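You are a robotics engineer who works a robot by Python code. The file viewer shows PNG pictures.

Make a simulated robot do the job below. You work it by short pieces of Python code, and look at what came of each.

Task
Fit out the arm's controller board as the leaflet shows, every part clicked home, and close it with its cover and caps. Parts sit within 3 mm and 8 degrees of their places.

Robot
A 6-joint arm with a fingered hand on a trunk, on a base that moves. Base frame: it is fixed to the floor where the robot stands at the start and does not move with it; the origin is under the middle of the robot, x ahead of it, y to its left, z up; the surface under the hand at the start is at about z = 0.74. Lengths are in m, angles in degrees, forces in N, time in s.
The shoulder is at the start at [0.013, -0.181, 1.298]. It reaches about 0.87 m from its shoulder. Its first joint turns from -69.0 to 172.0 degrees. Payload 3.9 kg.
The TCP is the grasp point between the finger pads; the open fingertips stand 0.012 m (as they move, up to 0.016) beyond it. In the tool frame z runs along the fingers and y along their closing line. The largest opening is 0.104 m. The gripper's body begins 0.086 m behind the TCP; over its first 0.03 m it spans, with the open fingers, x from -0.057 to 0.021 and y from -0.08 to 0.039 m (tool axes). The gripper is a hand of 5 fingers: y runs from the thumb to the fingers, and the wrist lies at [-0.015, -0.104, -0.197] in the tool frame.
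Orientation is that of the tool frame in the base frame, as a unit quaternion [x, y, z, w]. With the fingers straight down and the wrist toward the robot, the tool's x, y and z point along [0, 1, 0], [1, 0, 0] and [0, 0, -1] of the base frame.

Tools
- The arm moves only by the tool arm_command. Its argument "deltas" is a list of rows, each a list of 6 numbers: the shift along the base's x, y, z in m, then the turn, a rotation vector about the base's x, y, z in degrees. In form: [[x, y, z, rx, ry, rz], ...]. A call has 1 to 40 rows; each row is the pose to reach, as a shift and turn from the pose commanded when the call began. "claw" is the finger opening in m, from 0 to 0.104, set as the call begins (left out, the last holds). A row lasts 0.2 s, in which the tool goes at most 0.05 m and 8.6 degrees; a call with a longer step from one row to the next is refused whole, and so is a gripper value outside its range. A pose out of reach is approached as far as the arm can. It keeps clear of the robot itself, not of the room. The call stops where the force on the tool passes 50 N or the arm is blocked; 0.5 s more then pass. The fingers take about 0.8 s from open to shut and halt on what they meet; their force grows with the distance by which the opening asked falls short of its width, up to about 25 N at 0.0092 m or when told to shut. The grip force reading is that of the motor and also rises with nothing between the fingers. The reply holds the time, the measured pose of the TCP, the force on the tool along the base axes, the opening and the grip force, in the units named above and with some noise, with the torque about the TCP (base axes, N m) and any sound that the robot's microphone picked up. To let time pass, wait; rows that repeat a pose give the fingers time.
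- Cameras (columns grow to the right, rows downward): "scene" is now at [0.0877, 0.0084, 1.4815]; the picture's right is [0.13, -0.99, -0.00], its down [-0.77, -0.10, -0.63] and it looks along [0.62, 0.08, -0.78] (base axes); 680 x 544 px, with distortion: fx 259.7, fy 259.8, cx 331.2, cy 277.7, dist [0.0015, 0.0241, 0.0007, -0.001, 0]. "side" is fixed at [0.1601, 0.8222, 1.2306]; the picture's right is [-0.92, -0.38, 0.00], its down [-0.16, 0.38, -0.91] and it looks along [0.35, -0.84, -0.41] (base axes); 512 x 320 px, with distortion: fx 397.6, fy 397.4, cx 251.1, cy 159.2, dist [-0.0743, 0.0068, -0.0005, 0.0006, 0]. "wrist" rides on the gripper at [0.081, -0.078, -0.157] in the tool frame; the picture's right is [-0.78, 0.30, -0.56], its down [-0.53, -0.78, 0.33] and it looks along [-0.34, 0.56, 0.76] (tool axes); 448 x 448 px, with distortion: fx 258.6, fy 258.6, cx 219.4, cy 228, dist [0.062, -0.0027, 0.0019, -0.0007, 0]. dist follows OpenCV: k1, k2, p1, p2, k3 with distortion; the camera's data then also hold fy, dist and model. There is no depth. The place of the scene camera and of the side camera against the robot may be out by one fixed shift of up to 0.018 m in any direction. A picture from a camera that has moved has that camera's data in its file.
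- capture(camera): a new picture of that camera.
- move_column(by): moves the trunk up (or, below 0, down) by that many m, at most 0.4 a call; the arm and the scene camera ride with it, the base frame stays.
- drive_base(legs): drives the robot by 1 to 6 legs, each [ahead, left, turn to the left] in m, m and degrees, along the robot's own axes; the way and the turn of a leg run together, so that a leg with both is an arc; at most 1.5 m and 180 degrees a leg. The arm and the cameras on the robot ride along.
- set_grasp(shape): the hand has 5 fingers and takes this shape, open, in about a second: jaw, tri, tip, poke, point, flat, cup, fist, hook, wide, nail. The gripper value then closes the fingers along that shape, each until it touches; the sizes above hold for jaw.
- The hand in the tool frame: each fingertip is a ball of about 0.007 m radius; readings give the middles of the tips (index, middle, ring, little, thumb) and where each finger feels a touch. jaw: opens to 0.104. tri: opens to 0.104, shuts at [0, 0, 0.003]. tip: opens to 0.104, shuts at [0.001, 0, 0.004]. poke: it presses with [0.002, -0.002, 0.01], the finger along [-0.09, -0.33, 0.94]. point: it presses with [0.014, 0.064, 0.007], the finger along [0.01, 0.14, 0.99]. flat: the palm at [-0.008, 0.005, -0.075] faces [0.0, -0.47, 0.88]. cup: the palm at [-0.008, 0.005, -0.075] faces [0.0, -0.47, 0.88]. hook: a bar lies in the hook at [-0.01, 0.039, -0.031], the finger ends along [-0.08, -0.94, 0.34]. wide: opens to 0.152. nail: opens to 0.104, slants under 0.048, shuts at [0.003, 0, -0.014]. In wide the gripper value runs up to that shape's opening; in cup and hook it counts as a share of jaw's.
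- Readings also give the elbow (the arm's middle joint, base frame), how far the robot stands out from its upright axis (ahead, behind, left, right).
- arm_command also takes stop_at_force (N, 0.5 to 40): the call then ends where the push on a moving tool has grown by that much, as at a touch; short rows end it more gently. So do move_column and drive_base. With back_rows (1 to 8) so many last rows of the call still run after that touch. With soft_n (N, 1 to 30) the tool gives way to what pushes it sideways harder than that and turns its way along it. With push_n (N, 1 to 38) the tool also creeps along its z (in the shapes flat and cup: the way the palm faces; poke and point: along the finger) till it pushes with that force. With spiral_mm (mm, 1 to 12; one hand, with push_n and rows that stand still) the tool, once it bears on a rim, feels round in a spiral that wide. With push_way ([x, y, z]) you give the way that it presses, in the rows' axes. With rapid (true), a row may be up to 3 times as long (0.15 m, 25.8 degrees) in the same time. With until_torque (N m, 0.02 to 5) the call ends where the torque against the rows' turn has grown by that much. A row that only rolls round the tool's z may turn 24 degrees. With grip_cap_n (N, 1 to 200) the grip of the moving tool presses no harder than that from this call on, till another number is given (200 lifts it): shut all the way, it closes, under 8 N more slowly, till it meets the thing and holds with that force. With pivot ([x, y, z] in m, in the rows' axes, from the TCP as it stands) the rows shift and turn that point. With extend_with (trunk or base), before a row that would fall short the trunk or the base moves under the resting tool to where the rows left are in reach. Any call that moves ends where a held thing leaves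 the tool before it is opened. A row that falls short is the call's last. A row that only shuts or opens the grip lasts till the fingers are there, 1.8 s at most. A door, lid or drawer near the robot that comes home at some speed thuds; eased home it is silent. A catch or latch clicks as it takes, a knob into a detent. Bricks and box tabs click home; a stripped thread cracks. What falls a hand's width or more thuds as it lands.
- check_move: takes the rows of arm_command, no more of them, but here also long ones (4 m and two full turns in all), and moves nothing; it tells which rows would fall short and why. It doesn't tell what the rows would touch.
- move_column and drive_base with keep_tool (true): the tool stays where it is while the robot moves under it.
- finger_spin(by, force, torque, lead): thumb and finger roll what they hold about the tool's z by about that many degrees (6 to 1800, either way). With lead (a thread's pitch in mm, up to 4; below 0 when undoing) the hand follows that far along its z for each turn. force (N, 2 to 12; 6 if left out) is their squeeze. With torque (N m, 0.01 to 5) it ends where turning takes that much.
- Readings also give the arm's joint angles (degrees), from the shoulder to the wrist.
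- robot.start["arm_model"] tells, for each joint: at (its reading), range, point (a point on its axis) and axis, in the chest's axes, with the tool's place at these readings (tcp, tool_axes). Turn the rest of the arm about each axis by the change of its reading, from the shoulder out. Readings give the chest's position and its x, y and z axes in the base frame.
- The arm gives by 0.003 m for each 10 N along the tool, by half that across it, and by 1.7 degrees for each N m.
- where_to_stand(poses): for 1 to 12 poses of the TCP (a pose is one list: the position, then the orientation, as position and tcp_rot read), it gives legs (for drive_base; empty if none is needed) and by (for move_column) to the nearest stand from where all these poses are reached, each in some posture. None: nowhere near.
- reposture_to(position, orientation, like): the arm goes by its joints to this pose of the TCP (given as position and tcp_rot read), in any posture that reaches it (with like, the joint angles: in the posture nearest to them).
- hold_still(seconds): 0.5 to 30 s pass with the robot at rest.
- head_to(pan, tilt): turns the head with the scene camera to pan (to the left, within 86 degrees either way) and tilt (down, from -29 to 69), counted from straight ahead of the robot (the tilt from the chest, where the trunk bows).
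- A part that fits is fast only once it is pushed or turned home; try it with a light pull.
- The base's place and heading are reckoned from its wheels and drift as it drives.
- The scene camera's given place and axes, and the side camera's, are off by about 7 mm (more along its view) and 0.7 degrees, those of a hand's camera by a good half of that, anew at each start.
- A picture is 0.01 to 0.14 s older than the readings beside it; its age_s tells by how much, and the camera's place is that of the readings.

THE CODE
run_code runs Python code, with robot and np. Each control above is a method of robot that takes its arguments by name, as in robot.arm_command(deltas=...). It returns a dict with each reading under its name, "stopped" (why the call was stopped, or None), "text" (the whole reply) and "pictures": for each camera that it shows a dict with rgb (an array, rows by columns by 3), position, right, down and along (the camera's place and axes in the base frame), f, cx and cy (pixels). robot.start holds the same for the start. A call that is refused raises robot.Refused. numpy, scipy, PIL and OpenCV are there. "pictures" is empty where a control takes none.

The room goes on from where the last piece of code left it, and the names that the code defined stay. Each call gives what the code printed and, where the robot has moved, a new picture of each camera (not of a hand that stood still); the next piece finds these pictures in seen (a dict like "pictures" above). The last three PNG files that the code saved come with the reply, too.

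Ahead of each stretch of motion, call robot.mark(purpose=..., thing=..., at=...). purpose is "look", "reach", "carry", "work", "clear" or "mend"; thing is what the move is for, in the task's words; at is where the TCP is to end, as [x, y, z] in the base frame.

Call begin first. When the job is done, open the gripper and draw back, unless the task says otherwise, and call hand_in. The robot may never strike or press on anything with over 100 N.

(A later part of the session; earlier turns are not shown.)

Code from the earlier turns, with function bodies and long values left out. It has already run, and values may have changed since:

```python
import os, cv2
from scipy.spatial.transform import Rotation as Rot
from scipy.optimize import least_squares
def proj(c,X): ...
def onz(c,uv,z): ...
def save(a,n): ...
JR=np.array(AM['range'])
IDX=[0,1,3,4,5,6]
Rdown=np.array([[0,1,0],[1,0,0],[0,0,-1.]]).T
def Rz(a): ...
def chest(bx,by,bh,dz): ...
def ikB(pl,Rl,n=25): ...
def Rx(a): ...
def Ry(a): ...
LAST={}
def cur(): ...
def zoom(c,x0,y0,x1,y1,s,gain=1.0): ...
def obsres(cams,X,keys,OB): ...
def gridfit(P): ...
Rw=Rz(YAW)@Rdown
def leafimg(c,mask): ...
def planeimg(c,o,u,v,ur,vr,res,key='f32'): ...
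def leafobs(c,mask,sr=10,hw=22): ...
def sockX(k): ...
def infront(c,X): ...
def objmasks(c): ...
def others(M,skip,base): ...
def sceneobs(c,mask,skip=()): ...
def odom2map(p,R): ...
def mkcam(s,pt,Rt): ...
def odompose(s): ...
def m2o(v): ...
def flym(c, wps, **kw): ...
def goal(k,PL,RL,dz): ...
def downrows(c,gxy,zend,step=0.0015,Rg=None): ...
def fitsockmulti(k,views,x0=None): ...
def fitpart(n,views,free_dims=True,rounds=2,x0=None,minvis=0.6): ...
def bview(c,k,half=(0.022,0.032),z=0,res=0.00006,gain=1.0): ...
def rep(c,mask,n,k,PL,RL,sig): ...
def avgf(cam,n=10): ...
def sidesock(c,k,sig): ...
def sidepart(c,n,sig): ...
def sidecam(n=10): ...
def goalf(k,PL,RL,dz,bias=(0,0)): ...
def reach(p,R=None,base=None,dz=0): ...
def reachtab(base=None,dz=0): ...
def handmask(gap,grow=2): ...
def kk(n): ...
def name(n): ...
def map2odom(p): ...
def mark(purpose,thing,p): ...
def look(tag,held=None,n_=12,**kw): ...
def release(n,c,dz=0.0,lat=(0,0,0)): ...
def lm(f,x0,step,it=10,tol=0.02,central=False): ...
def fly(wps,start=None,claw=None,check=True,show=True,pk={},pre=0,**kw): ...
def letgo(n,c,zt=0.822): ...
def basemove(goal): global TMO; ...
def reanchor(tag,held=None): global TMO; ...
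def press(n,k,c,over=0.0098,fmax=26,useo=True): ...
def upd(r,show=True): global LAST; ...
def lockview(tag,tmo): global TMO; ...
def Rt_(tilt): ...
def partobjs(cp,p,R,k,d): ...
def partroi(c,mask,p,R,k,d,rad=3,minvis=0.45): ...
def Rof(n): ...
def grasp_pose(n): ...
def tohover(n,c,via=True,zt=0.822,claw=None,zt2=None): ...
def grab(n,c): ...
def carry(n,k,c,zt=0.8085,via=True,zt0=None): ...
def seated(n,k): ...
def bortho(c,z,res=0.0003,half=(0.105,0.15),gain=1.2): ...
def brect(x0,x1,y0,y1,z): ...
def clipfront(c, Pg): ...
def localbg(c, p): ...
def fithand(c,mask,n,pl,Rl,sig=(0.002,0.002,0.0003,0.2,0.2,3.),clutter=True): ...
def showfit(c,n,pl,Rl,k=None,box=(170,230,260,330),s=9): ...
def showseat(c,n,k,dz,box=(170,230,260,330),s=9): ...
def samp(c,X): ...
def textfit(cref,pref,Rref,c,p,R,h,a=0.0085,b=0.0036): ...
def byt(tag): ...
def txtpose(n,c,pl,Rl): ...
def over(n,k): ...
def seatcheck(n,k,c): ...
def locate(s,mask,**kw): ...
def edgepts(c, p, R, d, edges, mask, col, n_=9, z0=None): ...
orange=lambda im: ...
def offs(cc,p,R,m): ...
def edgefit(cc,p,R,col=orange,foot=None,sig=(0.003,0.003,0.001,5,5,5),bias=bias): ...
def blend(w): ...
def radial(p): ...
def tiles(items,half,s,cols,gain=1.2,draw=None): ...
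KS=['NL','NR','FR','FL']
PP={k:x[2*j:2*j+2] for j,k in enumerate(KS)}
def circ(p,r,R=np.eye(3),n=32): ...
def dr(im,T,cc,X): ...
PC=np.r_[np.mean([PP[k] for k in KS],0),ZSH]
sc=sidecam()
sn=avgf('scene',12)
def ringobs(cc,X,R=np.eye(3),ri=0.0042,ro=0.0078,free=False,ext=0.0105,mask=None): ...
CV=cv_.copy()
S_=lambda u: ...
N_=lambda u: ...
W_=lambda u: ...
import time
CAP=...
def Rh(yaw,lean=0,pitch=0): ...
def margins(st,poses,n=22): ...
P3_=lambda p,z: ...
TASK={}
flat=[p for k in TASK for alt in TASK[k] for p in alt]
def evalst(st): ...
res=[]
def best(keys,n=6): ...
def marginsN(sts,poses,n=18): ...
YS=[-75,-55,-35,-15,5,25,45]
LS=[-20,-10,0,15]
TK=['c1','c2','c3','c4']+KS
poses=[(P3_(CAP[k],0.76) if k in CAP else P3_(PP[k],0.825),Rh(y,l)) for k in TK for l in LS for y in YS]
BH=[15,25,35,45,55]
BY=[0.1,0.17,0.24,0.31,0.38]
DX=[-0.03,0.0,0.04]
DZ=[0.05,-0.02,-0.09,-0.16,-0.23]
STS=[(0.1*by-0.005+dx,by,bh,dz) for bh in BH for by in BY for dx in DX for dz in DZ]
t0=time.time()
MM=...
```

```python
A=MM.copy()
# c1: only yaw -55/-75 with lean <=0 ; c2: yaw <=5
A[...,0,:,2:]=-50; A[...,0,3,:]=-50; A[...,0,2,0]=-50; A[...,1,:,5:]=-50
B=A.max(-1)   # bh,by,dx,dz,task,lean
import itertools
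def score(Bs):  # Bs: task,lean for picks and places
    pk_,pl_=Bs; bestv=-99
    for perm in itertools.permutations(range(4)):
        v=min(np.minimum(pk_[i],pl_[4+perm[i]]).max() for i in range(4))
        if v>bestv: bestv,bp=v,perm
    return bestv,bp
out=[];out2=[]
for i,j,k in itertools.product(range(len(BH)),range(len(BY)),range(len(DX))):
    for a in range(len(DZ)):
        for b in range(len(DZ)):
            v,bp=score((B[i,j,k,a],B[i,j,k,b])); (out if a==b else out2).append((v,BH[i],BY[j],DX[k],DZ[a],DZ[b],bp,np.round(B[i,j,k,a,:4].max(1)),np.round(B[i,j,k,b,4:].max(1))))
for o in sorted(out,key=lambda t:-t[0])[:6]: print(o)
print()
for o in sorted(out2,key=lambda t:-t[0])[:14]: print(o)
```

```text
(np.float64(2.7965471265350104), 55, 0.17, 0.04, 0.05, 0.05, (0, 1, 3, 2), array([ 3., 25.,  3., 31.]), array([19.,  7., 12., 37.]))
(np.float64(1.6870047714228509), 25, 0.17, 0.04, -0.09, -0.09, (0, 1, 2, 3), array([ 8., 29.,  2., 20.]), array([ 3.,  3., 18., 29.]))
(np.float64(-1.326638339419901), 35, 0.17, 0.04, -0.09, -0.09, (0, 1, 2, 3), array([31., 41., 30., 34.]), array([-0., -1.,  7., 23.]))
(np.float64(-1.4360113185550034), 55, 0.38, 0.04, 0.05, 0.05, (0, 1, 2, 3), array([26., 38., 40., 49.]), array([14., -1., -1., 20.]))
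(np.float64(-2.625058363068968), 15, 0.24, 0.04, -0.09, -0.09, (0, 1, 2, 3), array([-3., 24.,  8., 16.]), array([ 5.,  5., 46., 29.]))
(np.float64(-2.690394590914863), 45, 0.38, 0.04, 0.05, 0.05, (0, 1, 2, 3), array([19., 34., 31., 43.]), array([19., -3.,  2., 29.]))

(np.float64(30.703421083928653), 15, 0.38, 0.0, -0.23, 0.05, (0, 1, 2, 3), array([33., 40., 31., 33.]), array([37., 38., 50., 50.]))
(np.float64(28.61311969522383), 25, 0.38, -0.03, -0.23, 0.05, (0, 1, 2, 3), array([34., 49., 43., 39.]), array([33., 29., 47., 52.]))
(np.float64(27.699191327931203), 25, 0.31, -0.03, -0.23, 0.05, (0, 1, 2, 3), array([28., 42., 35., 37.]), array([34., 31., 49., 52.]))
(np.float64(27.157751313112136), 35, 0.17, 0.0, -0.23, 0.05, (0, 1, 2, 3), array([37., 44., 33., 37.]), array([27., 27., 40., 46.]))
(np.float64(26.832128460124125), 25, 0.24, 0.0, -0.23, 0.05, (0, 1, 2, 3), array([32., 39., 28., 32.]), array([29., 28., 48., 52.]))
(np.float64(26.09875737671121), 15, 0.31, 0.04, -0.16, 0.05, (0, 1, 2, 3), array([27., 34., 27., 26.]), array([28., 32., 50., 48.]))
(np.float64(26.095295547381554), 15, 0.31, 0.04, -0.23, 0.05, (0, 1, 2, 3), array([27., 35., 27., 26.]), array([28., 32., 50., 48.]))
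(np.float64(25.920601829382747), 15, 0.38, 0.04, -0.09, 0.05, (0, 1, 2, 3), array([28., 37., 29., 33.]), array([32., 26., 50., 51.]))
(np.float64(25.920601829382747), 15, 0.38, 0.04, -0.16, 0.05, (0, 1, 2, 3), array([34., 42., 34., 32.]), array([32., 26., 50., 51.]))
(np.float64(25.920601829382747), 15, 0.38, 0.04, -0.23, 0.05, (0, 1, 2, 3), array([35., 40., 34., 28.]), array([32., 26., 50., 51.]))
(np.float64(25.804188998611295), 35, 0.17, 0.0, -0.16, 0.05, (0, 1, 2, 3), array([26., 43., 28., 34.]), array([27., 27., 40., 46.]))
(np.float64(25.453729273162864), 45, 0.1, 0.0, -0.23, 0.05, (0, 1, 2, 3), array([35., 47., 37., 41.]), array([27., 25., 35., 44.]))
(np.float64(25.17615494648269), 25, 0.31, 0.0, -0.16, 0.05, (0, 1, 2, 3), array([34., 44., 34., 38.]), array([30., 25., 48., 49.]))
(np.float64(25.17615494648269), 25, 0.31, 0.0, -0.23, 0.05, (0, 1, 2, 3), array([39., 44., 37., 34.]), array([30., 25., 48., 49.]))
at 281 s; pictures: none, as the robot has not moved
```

```python
YS=[-75,-60,-45,-30,-15,0,15,30,45]; LS=[-20,-10,0,10,20]
poses=[(P3_(CAP[k],0.757) if k in CAP else P3_(PP[k],0.825),Rh(y,l)) for k in TK for l in LS for y in YS]
covp=[(P3_(CV,0.757),Rh(84.1)),(P3_(CV,0.85),Rh(84.1)),(P3_(PC,0.815),Rh(-5.8)),(P3_(PC,0.86),Rh(-5.8)),(P3_((PC[:2]+CV[:2])/2,0.86),Rh(39))]
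BH=[15,22,29,36,43,50]; BY=[0.08,0.14,0.2,0.26,0.32,0.38]; DX=[-0.02,0.0,0.02]; DZ=[0.05,0.0,-0.05,-0.10,-0.15]
STS=[(0.1*by-0.005+dx,by,bh,dz) for bh in BH for by in BY for dx in DX for dz in DZ]
t0=time.time(); MM=np.concatenate([marginsN(STS[i:i+25],poses+covp) for i in range(0,len(STS),25)]).reshape(len(BH),len(BY),len(DX),len(DZ),-1); print(time.time()-t0)
CVM=MM[...,-5:].min(-1); A=MM[...,:-5].reshape(len(BH),len(BY),len(DX),len(DZ),len(TK),len(LS),len(YS)).copy()
A[...,0,:,3:]=-50; A[...,0,2:,:]=-50; A[...,0,1,0]=-50; A[...,1,:,7:]=-50
B=A.max(-1); out=[]
for i,j,k in itertools.product(range(len(BH)),range(len(BY)),range(len(DX))):
    Bs=B[i,j,k]; pair=np.minimum(Bs[:,:4,None,:],Bs[:,None,4:,:]).max(-1)  # dz,cap,post
    for a in range(len(DZ)):
        for b in range(a+1,len(DZ)):
            pv=np.maximum(pair[a],pair[b]); v,bp=max((min(pv[c_,p_[c_]] for c_ in range(4)),p_) for p_ in itertools.permutations(range(4)))
            out.append((round(min(v,CVM[i,j,k,a]),1),round(v,1),round(CVM[i,j,k,a],1),BH[i],BY[j],DX[k],DZ[a],DZ[b],[(TK[c_],TK[4+bp[c_]],int(pair[a,c_,bp[c_]]),int(pair[b,c_,bp[c_]])) for c_ in range(4)]))
for o in sorted(out,key=lambda t:-t[0])[:10]: print(*o)
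print()
for o in sorted(out,key=lambda t:-t[1])[:6]: print(*o)
```

```text
41.80872392654419
9.3 9.3 22.8 22 0.32 0.02 0.05 -0.05 [('c1', 'FL', -50, 10), ('c2', 'FR', -50, 30), ('c3', 'NL', -50, 9), ('c4', 'NR', 10, -50)]
9.0 9.8 9.0 50 0.14 0.02 0.0 -0.05 [('c1', 'FL', 9, 23), ('c2', 'NR', 10, 3), ('c3', 'NL', -50, 9), ('c4', 'FR', 18, -50)]
9.0 9.5 9.0 50 0.14 0.02 0.0 -0.1 [('c1', 'NL', 9, -3), ('c2', 'NR', 10, -9), ('c3', 'FL', -50, 19), ('c4', 'FR', 18, -50)]
9.0 9.4 9.0 50 0.14 0.02 0.0 -0.15 [('c1', 'NL', 9, -11), ('c2', 'NR', 10, -50), ('c3', 'FL', -50, 9), ('c4', 'FR', 18, -50)]
8.1 8.1 12.6 36 0.2 0.02 0.0 -0.05 [('c1', 'FL', -50, 21), ('c2', 'FR', 14, 14), ('c3', 'NL', -50, 8), ('c4', 'NR', 14, 7)]
7.8 7.8 22.9 29 0.26 0.02 0.05 -0.05 [('c1', 'FL', -50, 18), ('c2', 'FR', -50, 23), ('c3', 'NL', -50, 9), ('c4', 'NR', 7, -50)]
7.1 7.1 22.0 36 0.2 0.02 0.05 -0.05 [('c1', 'FL', -50, 21), ('c2', 'FR', -50, 14), ('c3', 'NR', -50, 7), ('c4', 'NL', -50, 8)]
6.7 6.7 7.2 36 0.26 0.02 0.05 0.0 [('c1', 'FL', -50, 6), ('c2', 'FR', -50, 18), ('c3', 'NL', -50, 11), ('c4', 'NR', 16, 2)]
6.6 8.1 6.6 22 0.38 0.0 0.05 -0.1 [('c1', 'FL', -50, 22), ('c2', 'FR', -50, 34), ('c3', 'NL', -50, 8), ('c4', 'NR', 14, -50)]
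6.5 6.5 9.7 36 0.26 0.0 0.05 -0.05 [('c1', 'FL', -50, 19), ('c2', 'FR', -50, 11), ('c3', 'NL', -50, 8), ('c4', 'NR', 6, -50)]

-50.0 15.8 -50.0 29 0.38 0.0 0.05 -0.05 [('c1', 'FL', -50, 16), ('c2', 'FR', -50, 23), ('c3', 'NL', -50, 16), ('c4', 'NR', 15, -50)]
-50.0 12.1 -50.0 22 0.38 0.02 0.05 -0.05 [('c1', 'FL', -50, 16), ('c2', 'FR', -50, 31), ('c3', 'NL', -50, 12), ('c4', 'NR', 19, -50)]
-50.0 12.0 -50.0 15 0.32 0.02 -0.05 -0.1 [('c1', 'FL', -50, 14), ('c2', 'NL', 13, 1), ('c3', 'FR', -50, 20), ('c4', 'NR', 12, -50)]
-50.0 12.0 -50.0 15 0.32 0.02 -0.05 -0.15 [('c1', 'FL', -50, 29), ('c2', 'NL', 13, -6), ('c3', 'FR', -50, 24), ('c4', 'NR', 12, -50)]
-50.0 11.2 -50.0 29 0.26 0.02 0.0 -0.05 [('c1', 'FL', -50, 18), ('c2', 'NL', 11, 9), ('c3', 'FR', -50, 16), ('c4', 'NR', 17, -50)]
-50.0 11.1 -50.0 36 0.38 -0.02 0.05 -0.05 [('c1', 'FL', -50, 15), ('c2', 'FR', -50, 17), ('c3', 'NL', -50, 11), ('c4', 'NR', 15, -50)]
at 281 s; pictures: none, as the robot has not moved
```

```python
print('leg foot',onz(sn,N_((1025,1005)),0.0))
YS=[-60,-50,-35,-20,-5,10,25,40]
poses=[(P3_(CAP[k],0.753) if k in CAP else P3_(PP[k],0.825),Rh(y,-10 if k=='c1' else 0)) for k in TK for y in YS]+[(P3_(PP[k],0.825),Rh(y,-10)) for k in ('FL','FR') for y in YS]
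BH=[15,20,25,30,35,40,45]; BY=[0.12,0.17,0.22,0.27,0.32,0.37]; DX=[-0.02,0.0,0.02]; DZ=[0.05,0.0,-0.05,-0.08,-0.11,-0.15]
STS=[(0.1*by-0.005+dx,by,bh,dz) for bh in BH for by in BY for dx in DX for dz in DZ]
t0=time.time(); MM=np.concatenate([marginsN(STS[i:i+50],poses+covp,32) for i in range(0,len(STS),50)]).reshape(len(BH),len(BY),len(DX),len(DZ),-1); print(time.time()-t0)
CVM=MM[...,-5:].min(-1); A=MM[...,:-5].reshape(len(BH),len(BY),len(DX),len(DZ),10,len(YS)).copy()
A[...,0,2:]=-50; A[...,1,6:]=-50
B=A.max(-1); out=[]
for i,j,k in itertools.product(range(len(BH)),range(len(BY)),range(len(DX))):
    for b in (2,3,4):
        Bs=B[i,j,k]; v=min(Bs[b,:4].min(),Bs[0,4:6].min(),Bs[b,6:10].min(),CVM[i,j,k,0])
        out.append((round(v,1),BH[i],BY[j],DX[k],DZ[b],'cov',int(CVM[i,j,k,0]),'low',np.int32(Bs[b]),'high',np.int32(Bs[0]),'mid',np.int32(Bs[1])))
for o in sorted(out,key=lambda t:-t[0])[:14]: print(*o)
```

```text
leg foot [0.3602 0.3776 0.    ]
30.012948036193848
-50.0 15 0.17 -0.02 -0.05 cov -13 low [-50 -50 -50 -50 -57  18  42  19  25  50] high [-50 -50 -50 -50 -37  32  46  19  25  51] mid [-50 -50 -50 -50 -47  27  49  18  25  51]
-50.0 15 0.17 -0.02 -0.08 cov -13 low [-50 -50 -50 -50 -64  14  38  20  26  46] high [-50 -50 -50 -50 -37  32  46  19  25  51] mid [-50 -50 -50 -50 -47  27  49  18  25  51]
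-50.0 15 0.17 -0.02 -0.11 cov -13 low [-50 -50 -50 -50 -70  10  35  19  24  42] high [-50 -50 -50 -50 -37  32  46  19  25  51] mid [-50 -50 -50 -50 -47  27  49  18  25  51]
-50.0 15 0.17 0.0 -0.05 cov -21 low [-50 -50 -50 -50 -67  18  38  11  25  45] high [-50 -50 -50 -50 -44  31  44  12  24  49] mid [-50 -50 -50 -50 -55  26  45  11  25  50]
-50.0 15 0.17 0.0 -0.08 cov -21 low [-50 -50 -50 -50 -75  12  34  12  25  41] high [-50 -50 -50 -50 -44  31  44  12  24  49] mid [-50 -50 -50 -50 -55  26  45  11  25  50]
-50.0 15 0.17 0.0 -0.11 cov -21 low [-50 -50 -50 -50 -82   7  31  13  22  38] high [-50 -50 -50 -50 -44  31  44  12  24  49] mid [-50 -50 -50 -50 -55  26  45  11  25  50]
-50.0 15 0.22 -0.02 -0.05 cov 3 low [-50 -50 -50 -50 -13  16  43  28  33  51] high [-50 -50 -50 -50  -4  35  45  27  32  51] mid [-50 -50 -50 -50  -8  26  46  28  33  51]
-50.0 15 0.22 -0.02 -0.08 cov 3 low [-50 -50 -50 -50 -16  11  41  29  30  50] high [-50 -50 -50 -50  -4  35  45  27  32  51] mid [-50 -50 -50 -50  -8  26  46  28  33  51]
-50.0 15 0.22 -0.02 -0.11 cov 3 low [-50 -50 -50 -50 -19   7  37  25  27  47] high [-50 -50 -50 -50  -4  35  45  27  32  51] mid [-50 -50 -50 -50  -8  26  46  28  33  51]
-50.0 15 0.22 0.0 -0.05 cov -5 low [-50 -50 -50 -50 -21  16  36  28  32  45] high [-50 -50 -50 -50 -10  34  45  27  31  48] mid [-50 -50 -50 -50 -15  25  42  27  33  47]
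-50.0 15 0.22 0.0 -0.08 cov -5 low [-50 -50 -50 -50 -26  11  31  28  30  42] high [-50 -50 -50 -50 -10  34  45  27  31  48] mid [-50 -50 -50 -50 -15  25  42  27  33  47]
-50.0 15 0.22 0.0 -0.11 cov -5 low [-50 -50 -50   2 -30   5  26  23  26  37] high [-50 -50 -50 -50 -10  34  45  27  31  48] mid [-50 -50 -50 -50 -15  25  42  27  33  47]
-50.0 15 0.22 0.02 -0.05 cov -13 low [-50 -50 -50 -50 -31  13  32  27  32  37] high [-50 -50 -50 -50 -16  32  46  26  31  46] mid [-50 -50 -50 -50 -23  22  41  26  32  43]
-50.0 15 0.22 0.02 -0.08 cov -13 low [-50 -50 -50   0 -37   8  28  27  29  31] high [-50 -50 -50 -50 -16  32  46  26  31  46] mid [-50 -50 -50 -50 -23  22  41  26  32  43]
at 281 s; pictures: none, as the robot has not moved
```

```python
for i,j,k in [(2,4,2),(2,5,2),(3,3,2),(3,4,2),(4,2,2),(4,3,2),(5,1,2),(5,2,2),(6,0,2),(6,1,2),(4,4,1),(3,5,1)]:
    print(BH[i],BY[j],DX[k],'cover',np.int32(CVM[i,j,k]))
    for b in range(len(DZ)): print('   ',DZ[b],np.int32(B[i,j,k,b]))
```

```text
25 0.32 0.02 cover [ 14 -50 -50 -50 -50 -50]
    0.05 [-50 -50 -50   8  24   7  40  40  41  35]
    0.0 [-50 -50 -50  29  14 -50  29  35  37  11]
    -0.05 [-50  27  15  30   5 -50 -50  27  30 -50]
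    -0.08 [  9  36  27  30   0 -50 -50  23  25 -50]
    -0.11 [ 21  39  31  31  -4 -50 -50  19  18 -50]
    -0.15 [ 31  40  34  31  -9 -50 -50  12  13 -50]
25 0.37 0.02 cover [-50 -50 -50 -50 -50 -50]
    0.05 [-50 -50 -50  23  27  -5  34  42  42  34]
    0.0 [-50  -2 -50  34  18 -50  -5  34  35 -14]
    -0.05 [-50  32  28  36  13 -50 -50  26  26 -50]
    -0.08 [ 17  40  35  36   9 -50 -50  20  20 -50]
    -0.11 [ 27  45  38  37   4 -50 -50  16  15 -50]
    -0.15 [ 36  46  40  38  -2 -50 -50  10   8 -50]
30 0.27 0.02 cover [ 18 -50 -50 -50 -50 -50]
    0.05 [-50 -50 -50 -50  21  10  36  39  40  28]
    0.0 [-50 -50 -50  29  13 -50  24  34  34 -50]
    -0.05 [-50  29  10  30   3 -50 -50  27  27 -50]
    -0.08 [ 13  38  26  30   0 -50 -50  23  23 -50]
    -0.11 [ 24  39  31  31  -5 -50 -50  17  18 -50]
    -0.15 [ 33  40  35  31 -11 -50 -50  11  10 -50]
30 0.32 0.02 cover [-50 -50 -50 -50 -50 -50]
    0.05 [-50 -50 -50  22  24  -1  27  41  41  19]
    0.0 [-50  13 -50  34  15 -50 -50  32  32   1]
    -0.05 [  7  36  28  35   6 -50 -50  24  23 -50]
    -0.08 [ 22  43  36  36   1 -50 -50  19  18 -50]
    -0.11 [ 31  45  39  37  -3 -50 -50  15  14 -50]
    -0.15 [ 40  47  40  38  -7 -50 -50   9   8 -50]
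35 0.22 0.02 cover [ 21   9 -50 -50 -50 -50]
    0.05 [-50 -50 -50 -50  20  13  34  39  40  26]
    0.0 [-50 -50 -50  27  12   3  22  33  32 -50]
    -0.05 [-50  29 -50  30   3 -50 -50  26  27 -50]
    -0.08 [ 13  38  21  31  -1 -50 -50  21  21 -50]
    -0.11 [ 24  40  31  31  -6 -50 -50  17  16 -50]
    -0.15 [ 33  41  36  32 -12 -50 -50  12  11 -50]
35 0.27 0.02 cover [  5 -50 -50 -50 -50 -50]
    0.05 [-50 -50 -50  19  22   2  24  39  39  16]
    0.0 [-50  17 -50  34  12 -50 -50  32  32 -50]
    -0.05 [ 12  37  26  36   5 -50 -50  24  23 -50]
    -0.08 [ 25  43  36  36   0 -50 -50  19  19 -50]
    -0.11 [ 33  46  40  37  -5 -50 -50  15  14 -50]
    -0.15 [ 40  47  41  38 -10 -50 -50   9   9 -50]
40 0.17 0.02 cover [ 21  11 -50 -50 -50 -50]
    0.05 [-50 -50 -50 -50  21  17  30  39  39  27]
    0.0 [-50 -50 -50  20  12  11  24  33  33  13]
    -0.05 [-50  26 -50  31   3  -2 -50  26  26 -50]
    -0.08 [  9  36  12  31  -1 -50 -50  22  22 -50]
    -0.11 [ 22  41  25  32  -5 -50 -50  18  18 -50]
    -0.15 [ 31  42  34  32 -11 -50 -50  10  11 -50]
40 0.22 0.02 cover [ 12 -50 -50 -50 -50 -50]
    0.05 [-50 -50 -50  11  21   7  23  39  39  15]
    0.0 [-50  17 -50  34  11  -7 -50  33  33 -50]
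    -0.05 [ 12  37  22  36   2 -50 -50  24  24 -50]
    -0.08 [ 25  44  32  37  -1 -50 -50  18  19 -50]
    -0.11 [ 33  47  38  37  -5 -50 -50  13  13 -50]
    -0.15 [ 38  48  42  38 -11 -50 -50   7   6 -50]
45 0.12 0.02 cover [ 21  11   2 -50 -50 -50]
    0.05 [-50 -50 -50 -50   4  21  31  40  40  28]
    0.0 [-50 -50 -50   0   2  13  21  33  33  18]
    -0.05 [-50  21 -50  32   0   3 -50  28  28 -50]
    -0.08 [ -4  32 -50  32  -3  -2 -50  23  24 -50]
    -0.11 [ 16  39  15  33  -5 -50 -50  17  18 -50]
    -0.15 [ 28  43  28  33  -8 -50 -50  13  12 -50]
45 0.17 0.02 cover [ 17   6 -50 -50 -50 -50]
    0.05 [-50 -50 -50 -50  21  11  23  38  38  17]
    0.0 [-50  13 -50  31  11   3 -50  31  31 -50]
    -0.05 [  8  35  13  36   3 -50 -50  23  23 -50]
    -0.08 [ 22  43  27  37  -1 -50 -50  19  18 -50]
    -0.11 [ 31  47  35  38  -5 -50 -50  15  14 -50]
    -0.15 [ 37  48  42  39 -11 -50 -50  10   9 -50]
35 0.32 0.0 cover [-50 -50 -50 -50 -50 -50]
    0.05 [-50 -50 -50  20  26  -8  19  42  42  17]
    0.0 [-50  -2 -50  36  19 -50 -50  32  32  -7]
    -0.05 [-50  33  25  42  12 -50 -50  23  23 -50]
    -0.08 [ 18  41  35  43   8 -50 -50  18  18 -50]
    -0.11 [ 28  47  42  44   3 -50 -50  13  12 -50]
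    -0.15 [ 37  51  45  43  -4 -50 -50   8   7 -50]
30 0.37 0.0 cover [-50 -50 -50 -50 -50 -50]
    0.05 [-50 -50 -50  22  29 -18  26  43  43  25]
    0.0 [-50 -50 -50  38  19 -50  -1  34  34  10]
    -0.05 [-50  29  25  42  11 -50 -50  26  26 -50]
    -0.08 [ 11  38  35  43   6 -50 -50  22  22 -50]
    -0.11 [ 24  45  41  44   1 -50 -50  18  17 -50]
    -0.15 [ 34  52  43  42  -5 -50 -50   0   3 -50]
at 281 s; pictures: none, as the robot has not moved
```

```python
YS=[-60,-50,-35,-20,-5,10,25,40]
def robust(sts,poses):
    ex=[(p+d,R) for p,R in poses for d in ([0.012,0,0],[-0.012,0.0,0],[0,-0.012,0],[0,0.012,0.0])]
    return marginsN(sts,ex,30).reshape(len(sts),len(poses),4).min(-1)
G=[(0.1*by-0.005+dx,by,bh) for bh in (32,36,40,44) for by in (0.14,0.17,0.20,0.23) for dx in (0.0,0.02)]
def tk(k,z,l=0,ys=YS): return [(P3_(CAP[k] if k in CAP else PP[k],z),Rh(y,l)) for y in ys]
t0=time.time()
hi=robust([g+(0.0485,) for g in G],covp+tk('NR',0.825)+tk('NL',0.825))
lo=robust([g+(-0.11,) for g in G],tk('c1',0.753,-10)+tk('c2',0.753)+tk('c3',0.753)+tk('FL',0.825,-10)).reshape(len(G),4,-1)
mi=robust([g+(0.0,) for g in G],tk('c4',0.753)+tk('FR',0.825)+tk('NL',0.825)).reshape(len(G),3,-1); print(time.time()-t0)
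lo[:,0,2:]=-50
o=[]
for i,g in enumerate(G):
    v=[hi[i,:5].min(),hi[i,5:13].max(),hi[i,13:].max(),*lo[i].max(1),*mi[i].max(1)]; ys=[YS[j] for j in (hi[i,5:13].argmax(),hi[i,13:].argmax(),*lo[i].argmax(1),*mi[i].argmax(1))]
    o.append((round(min(v[:-1]),1),np.round(g,3),dict(zip(['cov','NR','NL','c1','c2','c3','FL','c4','FR','NLmid'],np.int32(v).tolist())),ys))
for t in sorted(o,key=lambda t:-t[0])[:8]: print(*t)
```

```text
3.7290730476379395
11.3 [ 0.035  0.2   36.   ] {'cov': 20, 'NR': 13, 'NL': 19, 'c1': 11, 'c2': 37, 'c3': 17, 'FL': 15, 'c4': 14, 'FR': 22, 'NLmid': 10} [-60, 40, -50, 25, 25, -20, 25, -60, 40]
9.5 [ 0.032  0.17  40.   ] {'cov': 20, 'NR': 14, 'NL': 13, 'c1': 12, 'c2': 38, 'c3': 15, 'FL': 16, 'c4': 9, 'FR': 18, 'NLmid': 11} [-60, 40, -50, 25, 25, -20, 25, -60, 40]
9.0 [ 0.038  0.23  32.   ] {'cov': 21, 'NR': 13, 'NL': 19, 'c1': 8, 'c2': 36, 'c3': 18, 'FL': 17, 'c4': 17, 'FR': 26, 'NLmid': 10} [-60, 40, -50, 10, 25, -35, 25, -60, 40]
-2.9 [ 0.029  0.14  44.   ] {'cov': 19, 'NR': 16, 'NL': 5, 'c1': 11, 'c2': 38, 'c3': 11, 'FL': 17, 'c4': -2, 'FR': 16, 'NLmid': 3} [-60, 40, -50, 25, 25, -20, 25, -60, 40]
-50.0 [ 0.009  0.14  32.   ] {'cov': 15, 'NR': 26, 'NL': -19, 'c1': -50, 'c2': -50, 'c3': -50, 'FL': 24, 'c4': -50, 'FR': 32, 'NLmid': -26} [-50, 40, -60, -60, -60, 40, -60, -35, 40]
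-50.0 [ 0.029  0.14  32.   ] {'cov': 5, 'NR': 26, 'NL': -30, 'c1': -50, 'c2': 5, 'c3': -50, 'FL': 21, 'c4': -50, 'FR': 29, 'NLmid': -39} [-60, 40, -60, 10, -60, 40, -60, -35, 40]
-50.0 [ 0.012  0.17  32.   ] {'cov': 23, 'NR': 26, 'NL': 0, 'c1': -50, 'c2': -50, 'c3': -50, 'FL': 22, 'c4': -50, 'FR': 32, 'NLmid': -3} [-60, 40, -60, -60, -60, 40, -60, -35, 40]
-50.0 [ 0.032  0.17  32.   ] {'cov': 16, 'NR': 24, 'NL': -10, 'c1': -50, 'c2': 21, 'c3': -50, 'FL': 18, 'c4': -50, 'FR': 28, 'NLmid': -16} [-60, 40, -60, 25, -60, -5, -60, -35, 40]
at 281 s; pictures: none, as the robot has not moved
```

```python
SC_=np.array([0.035,0.20,36.])
S2=lambda u:np.array(u)/5+[30,170]; wo=byt('relO1 over')
ob=[(sc,(1,-1,1),S2((793,374))),(sc,(-1,-1,1),S2((925,409))),(sc,(-1,1,1),S2((897,437))),(sc,(1,1,1),S2((762,401))),(sc,(-1,1,0),S2((897,490))),(sc,(1,1,0),S2((763,447))),(sc,(-1,-1,0),S2((924,462))),(wo,(1,1,1),np.array((92,219))/4),(wo,(1,-1,1),np.array((218,308))/4),(wo,(1,-1,0),np.array((210,386))/4)]
def f(x): return np.concatenate([proj(cc,CV[:3]+Rz(CV[3])@(np.array(s)*[x[0]/2,x[1]/2,x[2]]+[x[3],x[4],0]))-u for cc,s,u in ob])
x=least_squares(f,[0.06,0.02,0.02,0,0],x_scale=1e-3).x; print(np.round(x*1000,1),np.round(f(x),1))
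HD=x[:3].copy()
ims=[]
for t,box in (('relW hover',(170,0,430,150)),('relO1 hover',(190,0,400,170)),('relO1 closed',(220,0,440,150))):
    im,T=zoom(byt(t),*box,5); ims.append(cv2.resize(im,(1100,int(1100*im.shape[0]/im.shape[1]))))
save(np.vstack(ims[1:]),'a.png')
im=leafimg(byt('fusY over'),byt('fusY over')['mask'])[3]; im2=leafimg(byt('fusY hover'),byt('fusY hover')['mask'])[3]; print(im.shape)
save(np.vstack([np.clip(im,0,255).astype(np.uint8),np.clip(im2,0,255).astype(np.uint8)]),'b.png')
```

```text
[57.6 20.  21.7  0.3 -0. ] [-0.1 -0.5 -0.5  1.  -0.6  1.6 -0.  -0.1 -0.   0.4  0.7 -0.1  0.2 -0.3  0.5 -0.2 -0.3 -0.6  0.1  1.1]
(825, 1250, 3)
at 281 s; pictures: a.png, b.png
```

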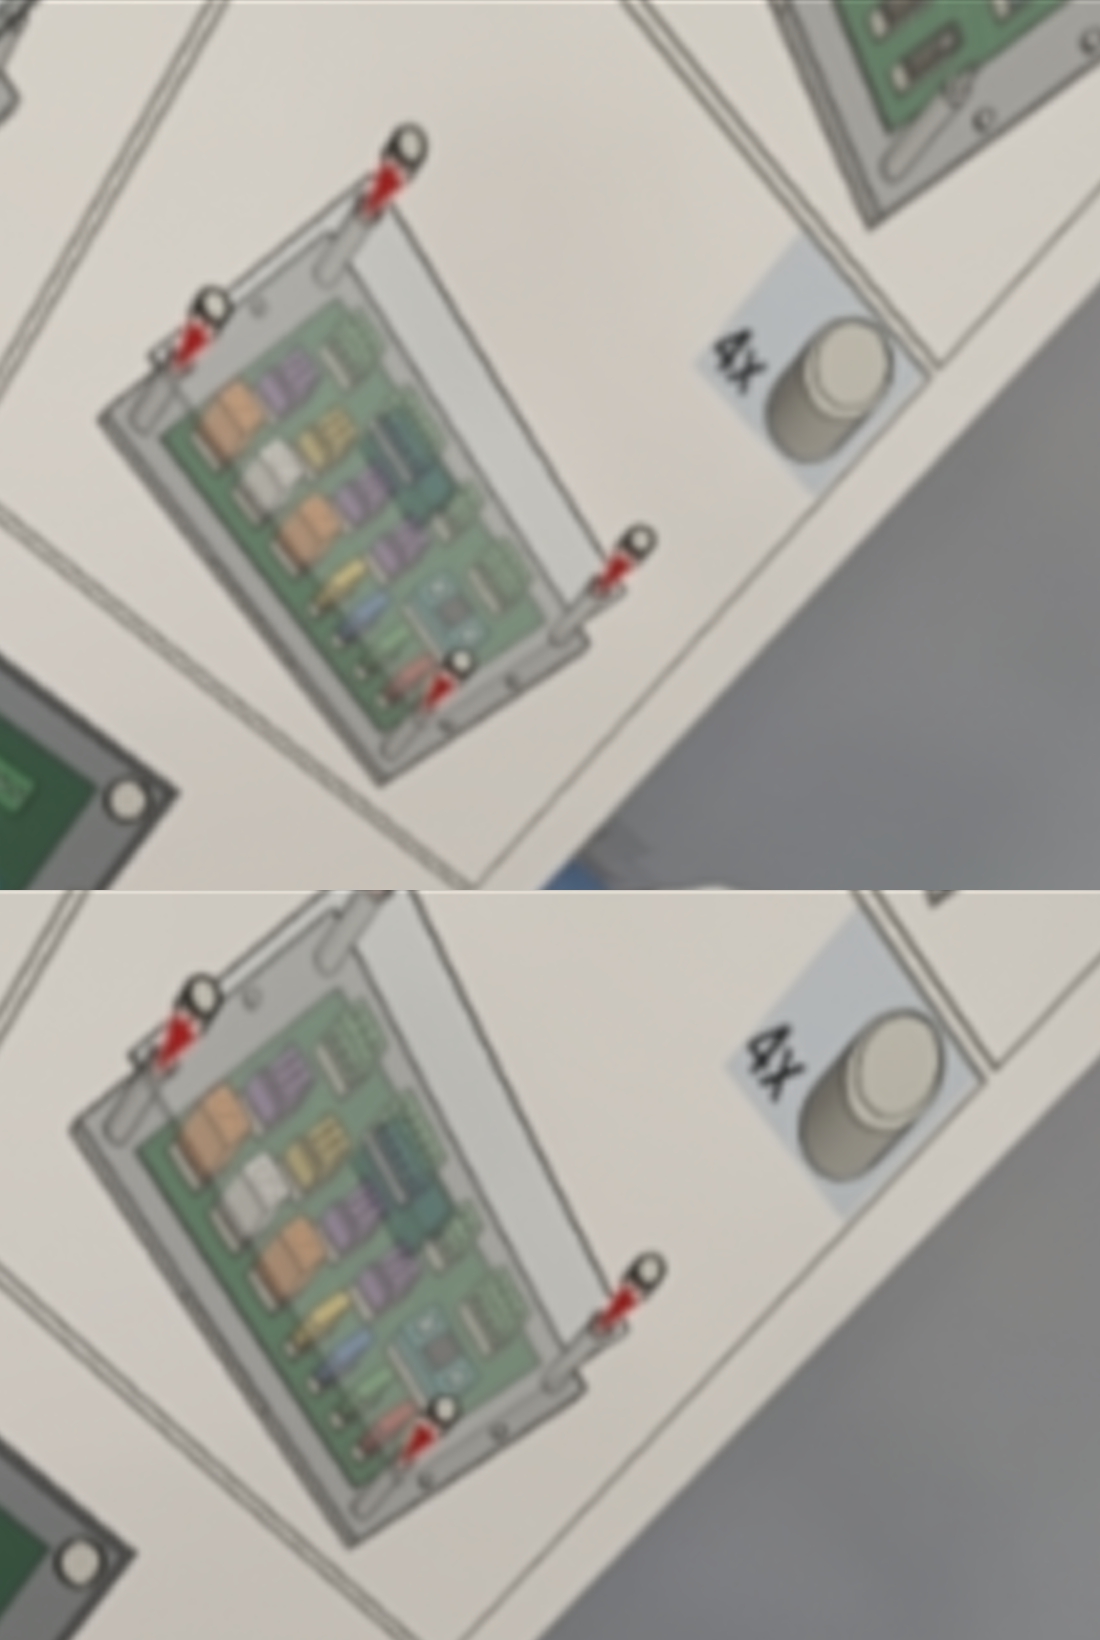

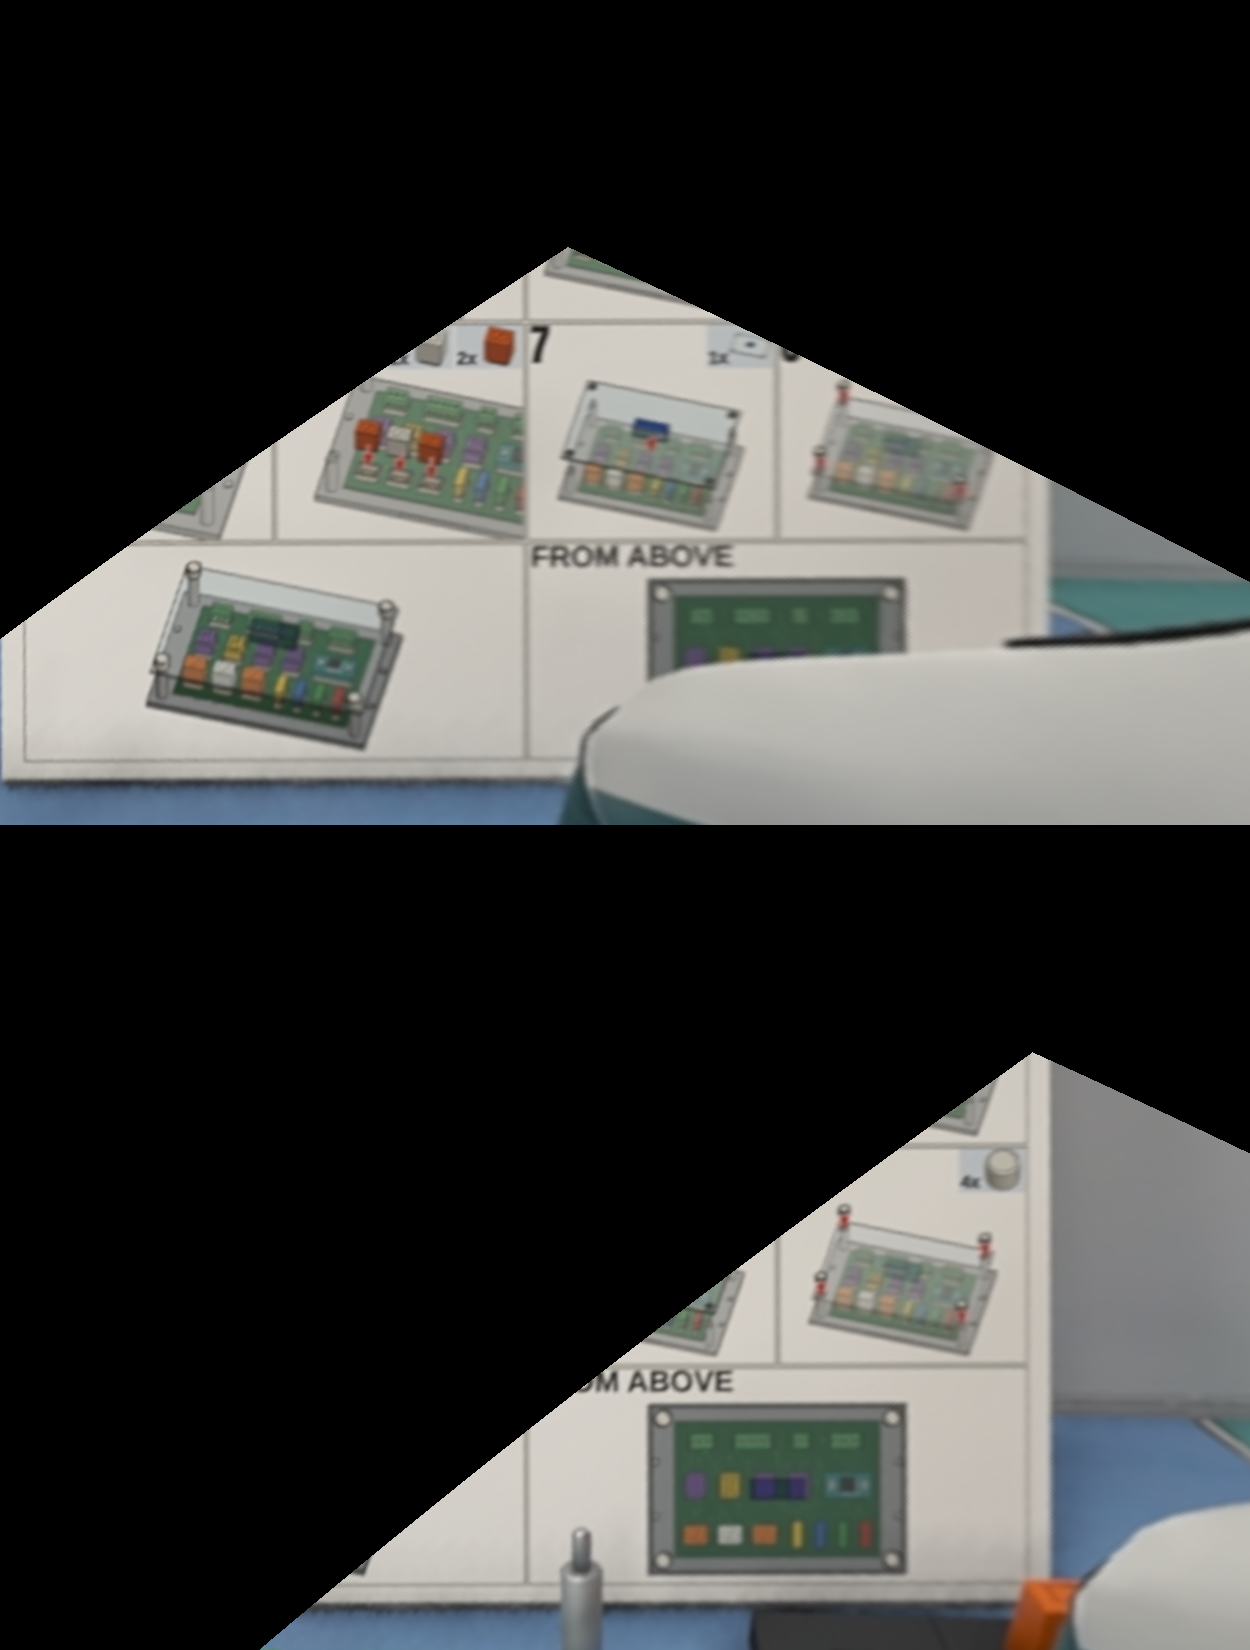

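```python
def virt(st,dz,seq):
    b=np.array(LAST['robot x, y, heading']); Q=Rz(b[2]-st[2]); p0,R0=cur(); rows=[]
    for p,R in seq:
        pe=Q@(np.array(p)-[st[0],st[1],0])+[b[0],b[1],DZNOW-dz]; rows.append(list(map(float,pe-p0))+list(map(float,np.degrees(Rot.from_matrix(Q@R@R0.T).as_rotvec()))))
    return robot.check_move(deltas=rows)['text']
DZNOW=0.0485
def atC(p,R):
    b=np.array(LAST['robot x, y, heading']); Q=Rz(SC_[2]-b[2]); return Q@(np.array(p)-[b[0],b[1],0])+[SC_[0],SC_[1],0],Q@R
s0=atC([0.415,0.122,0.86],Rw); print(s0[0])
print('cover',virt(SC_,0.0485,[s0,(P3_(CV,0.80),Rh(84.1)),(P3_(CV,0.755),Rh(84.1)),(P3_(CV,0.85),Rh(84.1)),(P3_((PC[:2]+CV[:2])/2,0.86),Rh(39)),(P3_(PC,0.85),Rh(-5.8)),(P3_(PC,0.812),Rh(-5.8))]))
mid=(np.array([0.55,0.2,0.88]),Rh(-10))
for k,dz,l,ys in (('c1',-0.11,-10,(-50,-60)),('c2',-0.11,0,(-20,-5,10)),('c3',-0.11,0,(-5,10,25)),('c4',0.0,0,(-5,10,25)),('FL',-0.11,-10,(-50,-35,-20)),('FR',0.0,0,(-60,-35,-20,-5)),('NR',0.0485,0,(-60,-35,-20,-5)),('NL',0.0485,0,(-5,10,25,40)),('NL',0.0,0,(-5,10,25,40))):
    for y in ys:
        p=CAP[k] if k in CAP else PP[k]; z0,z1=(0.79,0.751) if k in CAP else (0.85,0.805)
        m,q,bb,sv=margins(tuple(SC_)+(dz,),[(P3_(p,z),Rh(y,l)) for z in (z0,z1)],40)
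        print(k,dz,y,np.int32(m),np.round(sv,3),np.int32(q[1]),virt(SC_,dz,[(P3_(p,z0),Rh(y,l)),(P3_(p,z1),Rh(y,l))])[:110].replace('\n',' '))
```

```text
[0.6161 0.2893 0.86  ]
cover every row is in reach
fingertips at the last pose, as now bent (base frame): [[0.374, -0.179, 0.809], [0.363, -0.192, 0.872], [0.366, -0.208, 0.879], [0.367, -0.221, 0.883], [0.347, -0.187, 0.81]]
c1 -0.11 -50 [30 20] [0.069 0.051] [ 46  15  32 -25 -63  88] every row is in reach fingertips at the last pose, as now bent (base frame): [[0.654, 0.063, 0.906], [0.633, 0
c1 -0.11 -60 [21  6] [0.052 0.024] [ 54  13  18 -31 -63 100] every row is in reach fingertips at the last pose, as now bent (base frame): [[0.653, 0.061, 0.906], [0.63, 0.
c2 -0.11 -20 [34 30] [0.084 0.07 ] [ 43  11  42 -21 -62  56] every row is in reach fingertips at the last pose, as now bent (base frame): [[0.608, 0.118, 0.906], [0.594, 0
c2 -0.11 -5 [37 36] [0.094 0.082] [ 39  13  50 -11 -59  38] every row is in reach fingertips at the last pose, as now bent (base frame): [[0.607, 0.121, 0.906], [0.596, 0
c2 -0.11 10 [40 39] [0.098 0.087] [ 37  16  54   1 -57  19] every row is in reach fingertips at the last pose, as now bent (base frame): [[0.605, 0.124, 0.906], [0.598, 0
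c3 -0.11 -5 [26 15] [0.063 0.041] [ 52   4  27 -25 -51  49] every row is in reach fingertips at the last pose, as now bent (base frame): [[0.564, 0.214, 0.906], [0.553, 0
c3 -0.11 10 [29 23] [0.073 0.055] [ 48   6  35 -11 -50  27] every row is in reach fingertips at the last pose, as now bent (base frame): [[0.562, 0.217, 0.906], [0.555, 0
c3 -0.11 25 [32 26] [0.074 0.056] [ 48   8  38   2 -49   5] every row is in reach fingertips at the last pose, as now bent (base frame): [[0.56, 0.219, 0.906], [0.557, 0.
c4 0.0 -5 [22  5] [0.063 0.025] [ 44   0  17 -38 -39  66] every row is in reach fingertips at the last pose, as now bent (base frame): [[0.495, 0.203, 0.796], [0.484, 0
c4 0.0 10 [24 17] [0.075 0.044] [ 40   1  29 -23 -36  40] every row is in reach fingertips at the last pose, as now bent (base frame): [[0.493, 0.206, 0.796], [0.486, 0
c4 0.0 25 [26 22] [0.082 0.052] [ 38   3  34  -4 -36  12] every row is in reach fingertips at the last pose, as now bent (base frame): [[0.491, 0.208, 0.796], [0.488, 0
FL -0.11 -50 [ 6 14] [0.102 0.113] [   2    2  113  -33 -100   78] every row is in reach fingertips at the last pose, as now bent (base frame): [[0.414, -0.045, 0.96], [0.392, -
FL -0.11 -35 [11 19] [0.086 0.099] [ -2   7 119 -24 -95  69] every row is in reach fingertips at the last pose, as now bent (base frame): [[0.414, -0.042, 0.96], [0.396, -
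FL -0.11 -20 [14 20] [0.069 0.085] [ -6  14 123 -12 -89  61] every row is in reach fingertips at the last pose, as now bent (base frame): [[0.414, -0.039, 0.96], [0.401, -
FR 0.0 -60 [-50  30] [0.    0.061] [-34  49 108   7 -84 119] would fall short: row 1 (row 1: the arm can't take that pose from this posture; short by 0.01 m and 1.0 degree
FR 0.0 -35 [-50  15] [0.011 0.034] [-50  62 110   2 -61 118] would fall short: row 1 (row 1: the arm can't take that pose from this posture; short by 0.041 m and 1.0 degre
FR 0.0 -20 [-50 -50] [0.014 0.   ] [-66  77 106  -8 -46 134] would fall short: row 1, 2 (row 1: the arm can't take that pose from this posture; short by 0.059 m and 1.0 de
FR 0.0 -5 [-50 -50] [0.012 0.012] [-63  71 101 -20 -32 126] would fall short: row 1, 2 (row 1: the arm can't take that pose from this posture; short by 0.075 m and 4.0 de
NR 0.0485 -60 [13 18] [0.066 0.097] [-47  24 114 -18 -79 118] would fall short: row 1, 2 (row 1: the arm would meet the robot's body; short by 0.328 m and 22.0 degrees; ano
NR 0.0485 -35 [1 9] [0.056 0.096] [-56  29 113 -24 -59 109] would fall short: row 1, 2 (row 1: the arm would meet the robot's body; short by 0.34 m and 4.0 degrees; anoth
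NR 0.0485 -20 [-6  4] [0.041 0.078] [-61  34 111 -29 -47 108] would fall short: row 1, 2 (row 1: the arm would meet the robot's body; short by 0.344 m and 6.0 degrees; anot
NR 0.0485 -5 [-17   0] [0.019 0.053] [-66  42 107 -38 -35 113] would fall short: row 1, 2 (row 1: the arm would meet the robot's body; short by 0.347 m and 18.0 degrees; no 
NL 0.0485 -5 [-39 -28] [0.104 0.102] [-28 -12 110 -37 -53  47] would fall short: row 1, 2 (row 1: the arm would meet the robot's body; short by 0.195 m and 17.0 degrees; ano
NL 0.0485 10 [-20 -13] [0.106 0.107] [-30  -7 114 -24 -49  30] would fall short: row 1, 2 (row 1: the arm would meet the robot's body; short by 0.2 m and 29.0 degrees; no cl
NL 0.0485 25 [5 7] [0.101 0.118] [-32  -1 117  -9 -48  13] would fall short: row 1, 2 (row 1: the arm would meet the robot's body; short by 0.203 m and 41.0 degrees; no 
NL 0.0485 40 [15 24] [0.093 0.114] [-32   5 119   5 -48  -1] would fall short: row 1, 2 (row 1: the arm would meet the robot's body; short by 0.207 m and 53.0 degrees; ano
NL 0.0 -5 [-52 -39] [0.092 0.104] [-28 -15 120 -35 -60  38] would fall short: row 1, 2 (row 1: the arm would meet the robot's body; short by 0.207 m and 17.0 degrees; no 
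NL 0.0 10 [-30 -21] [0.087 0.105] [-31 -10 124 -22 -57  24] would fall short: row 1, 2 (row 1: the arm would meet the robot's body; short by 0.213 m and 29.0 degrees; no 
NL 0.0 25 [3 5] [0.079 0.099] [-32  -2 127  -8 -57  11] would fall short: row 1, 2 (row 1: the arm would meet the robot's body; short by 0.217 m and 41.0 degrees; no 
NL 0.0 40 [ 7 15] [0.069 0.091] [-33   6 128   5 -57   0] would fall short: row 1, 2 (row 1: the arm would meet the robot's body; short by 0.22 m and 53.0 degrees; anot
at 281 s; pictures: scene, wrist, side
```

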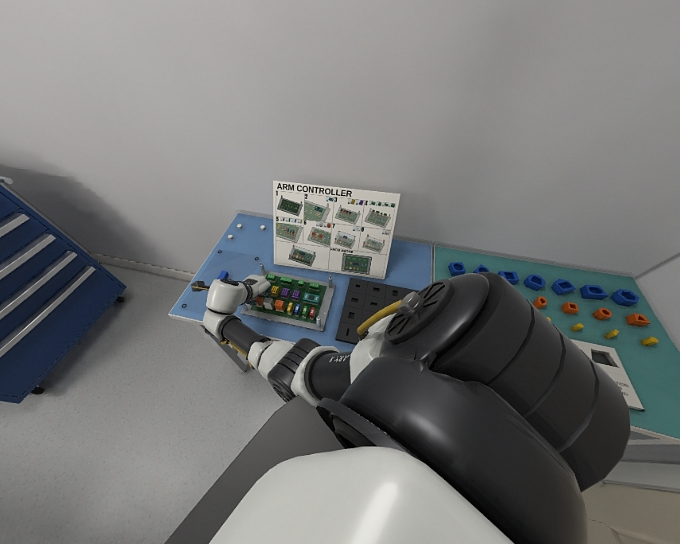

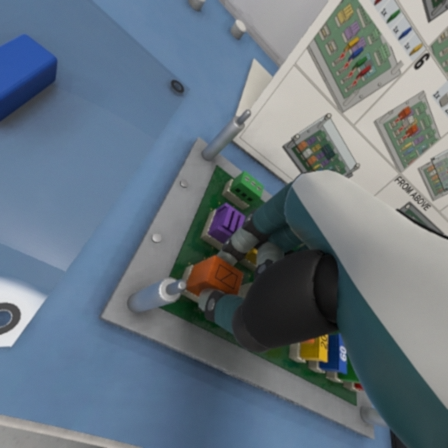

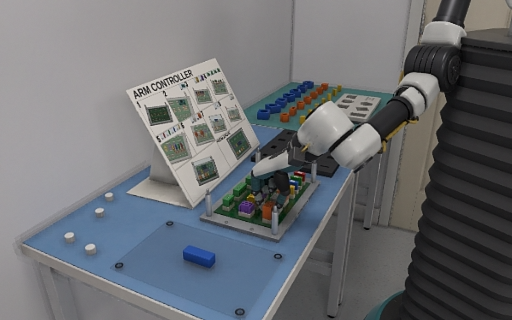

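```python
YC=[-20,-5,10]; YP=[-35,-20,-5,10]
Fs=[(0.1*by-0.005+dx,by,bh,dz) for dz in (0.0,-0.03,-0.06,-0.09) for bh in (40,48,56,64) for by in (0.15,0.2,0.25,0.3,0.35) for dx in (-0.02,0.01)]
ps=[(P3_(CAP['c1'],z),Rh(-52,-10)) for z in (0.751,0.80)]+[(P3_(CAP[k],z),Rh(y)) for k in ('c2','c3','c4') for y in YC for z in (0.751,0.86)]
m=marginsN(Fs,ps,30); mc=np.c_[m[:,:2].min(1),m[:,2:].reshape(len(Fs),3,len(YC),2).min(-1).max(-1)]
for dz in (0.0,-0.03,-0.06,-0.09):
    idx=[i for i in np.argsort(-mc.min(1)) if Fs[i][3]==dz][:6]
    for i in idx: print(np.round(Fs[i],3),np.int32(mc[i]))
    print()
Ks=[(bx,by,bh,dz) for dz in (-0.03,-0.06) for bh in (0,10,20,30,40,50) for by in (0.05,0.12,0.19,0.26,0.33) for bx in (0.02,-0.03,-0.08,-0.13)]
ps=[(P3_(PP[k],z),Rh(y)) for k in KS for y in YP for z in (0.80,0.86)]
mk_=np.concatenate([marginsN(Ks[i:i+60],ps,30) for i in range(0,len(Ks),60)]).reshape(len(Ks),4,len(YP),2).min(-1)
Fc=np.array([0.03,0.25,52])
for j,k in enumerate(KS):
    for dz in (-0.03,-0.06):
        o=[(np.hypot(s[0]-Fc[0],s[1]-Fc[1])+0.25*np.radians(abs(s[2]-Fc[2])),s,int(mk_[i,j].max()),YP[mk_[i,j].argmax()]) for i,s in enumerate(Ks) if s[3]==dz and mk_[i,j].max()>=17]
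        for t in sorted(o)[:3]: print(k,round(t[0],2),t[1:])
```

```text
[ 0.03  0.25 64.    0.  ] [30 42 38 39]
[ 0.04  0.35 56.    0.  ] [28 37 40 44]
[ 0.035  0.3   56.     0.   ] [25 40 36 40]
[ 0.025  0.2   64.     0.   ] [21 35 30 40]
[ 0.03  0.25 56.    0.  ] [17 34 29 39]
[ 0.04  0.35 48.    0.  ] [15 36 34 41]

[ 0.03  0.25 64.   -0.03] [41 40 44 43]
[ 0.035  0.3   56.    -0.03 ] [37 45 43 43]
[ 0.025  0.2   64.    -0.03 ] [34 40 37 42]
[ 0.03  0.25 56.   -0.03] [31 39 38 42]
[ 0.04  0.35 48.   -0.03] [30 43 41 42]
[ 0.04  0.35 56.   -0.03] [40 27 41 41]

[ 0.035  0.3   56.    -0.06 ] [43 45 41 40]
[ 0.04  0.35 48.   -0.06] [40 41 41 42]
[ 0.025  0.2   64.    -0.06 ] [38 44 42 39]
[ 0.03  0.25 56.   -0.06] [39 44 42 38]
[ 0.035  0.3   48.    -0.06 ] [36 43 42 37]
[ 0.    0.25 64.   -0.06] [36 46 43 45]

[ 0.005  0.3   56.    -0.09 ] [40 42 43 44]
[ 0.04  0.35 48.   -0.09] [41 44 44 38]
[-0.005  0.2   64.    -0.09 ] [38 46 43 38]
[ 0.025  0.2   64.    -0.09 ] [35 37 43 36]
[ 0.    0.25 56.   -0.09] [34 45 44 36]
[ 0.03  0.25 56.   -0.09] [35 46 41 34]

NL 0.18 ((-0.08, 0.19, 40, -0.03), 20, -20)
NL 0.18 ((-0.08, 0.12, 50, -0.03), 20, -5)
NL 0.18 ((-0.13, 0.19, 50, -0.03), 18, -5)
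NL 0.21 ((-0.08, 0.26, 30, -0.06), 18, -20)
NL 0.21 ((-0.13, 0.26, 40, -0.06), 18, -20)
NL 0.21 ((-0.13, 0.12, 50, -0.06), 18, -5)
NR 0.24 ((0.02, 0.26, 0, -0.03), 17, 10)
NR 0.24 ((-0.03, 0.26, 10, -0.03), 19, -35)
NR 0.26 ((-0.08, 0.19, 20, -0.03), 19, -35)
NR 0.29 ((-0.03, 0.26, 0, -0.06), 21, -35)
NR 0.29 ((-0.08, 0.26, 10, -0.06), 23, -35)
NR 0.3 ((-0.13, 0.12, 30, -0.06), 17, -35)
FR 0.15 ((0.02, 0.26, 20, -0.03), 31, -35)
FR 0.18 ((-0.03, 0.19, 30, -0.03), 31, -35)
FR 0.2 ((0.02, 0.26, 10, -0.03), 38, 10)
FR 0.2 ((0.02, 0.26, 10, -0.06), 34, 10)
FR 0.2 ((-0.03, 0.26, 20, -0.06), 37, -35)
FR 0.2 ((0.02, 0.19, 20, -0.06), 25, -35)
FL 0.07 ((0.02, 0.26, 40, -0.03), 22, -20)
FL 0.07 ((0.02, 0.19, 50, -0.03), 19, -20)
FL 0.07 ((-0.03, 0.26, 50, -0.03), 25, -35)
FL 0.07 ((0.02, 0.26, 40, -0.06), 17, -20)
FL 0.09 ((-0.03, 0.19, 50, -0.06), 20, -5)
FL 0.11 ((0.02, 0.26, 30, -0.06), 22, -5)
at 281 s; pictures: none, as the robot has not moved
```

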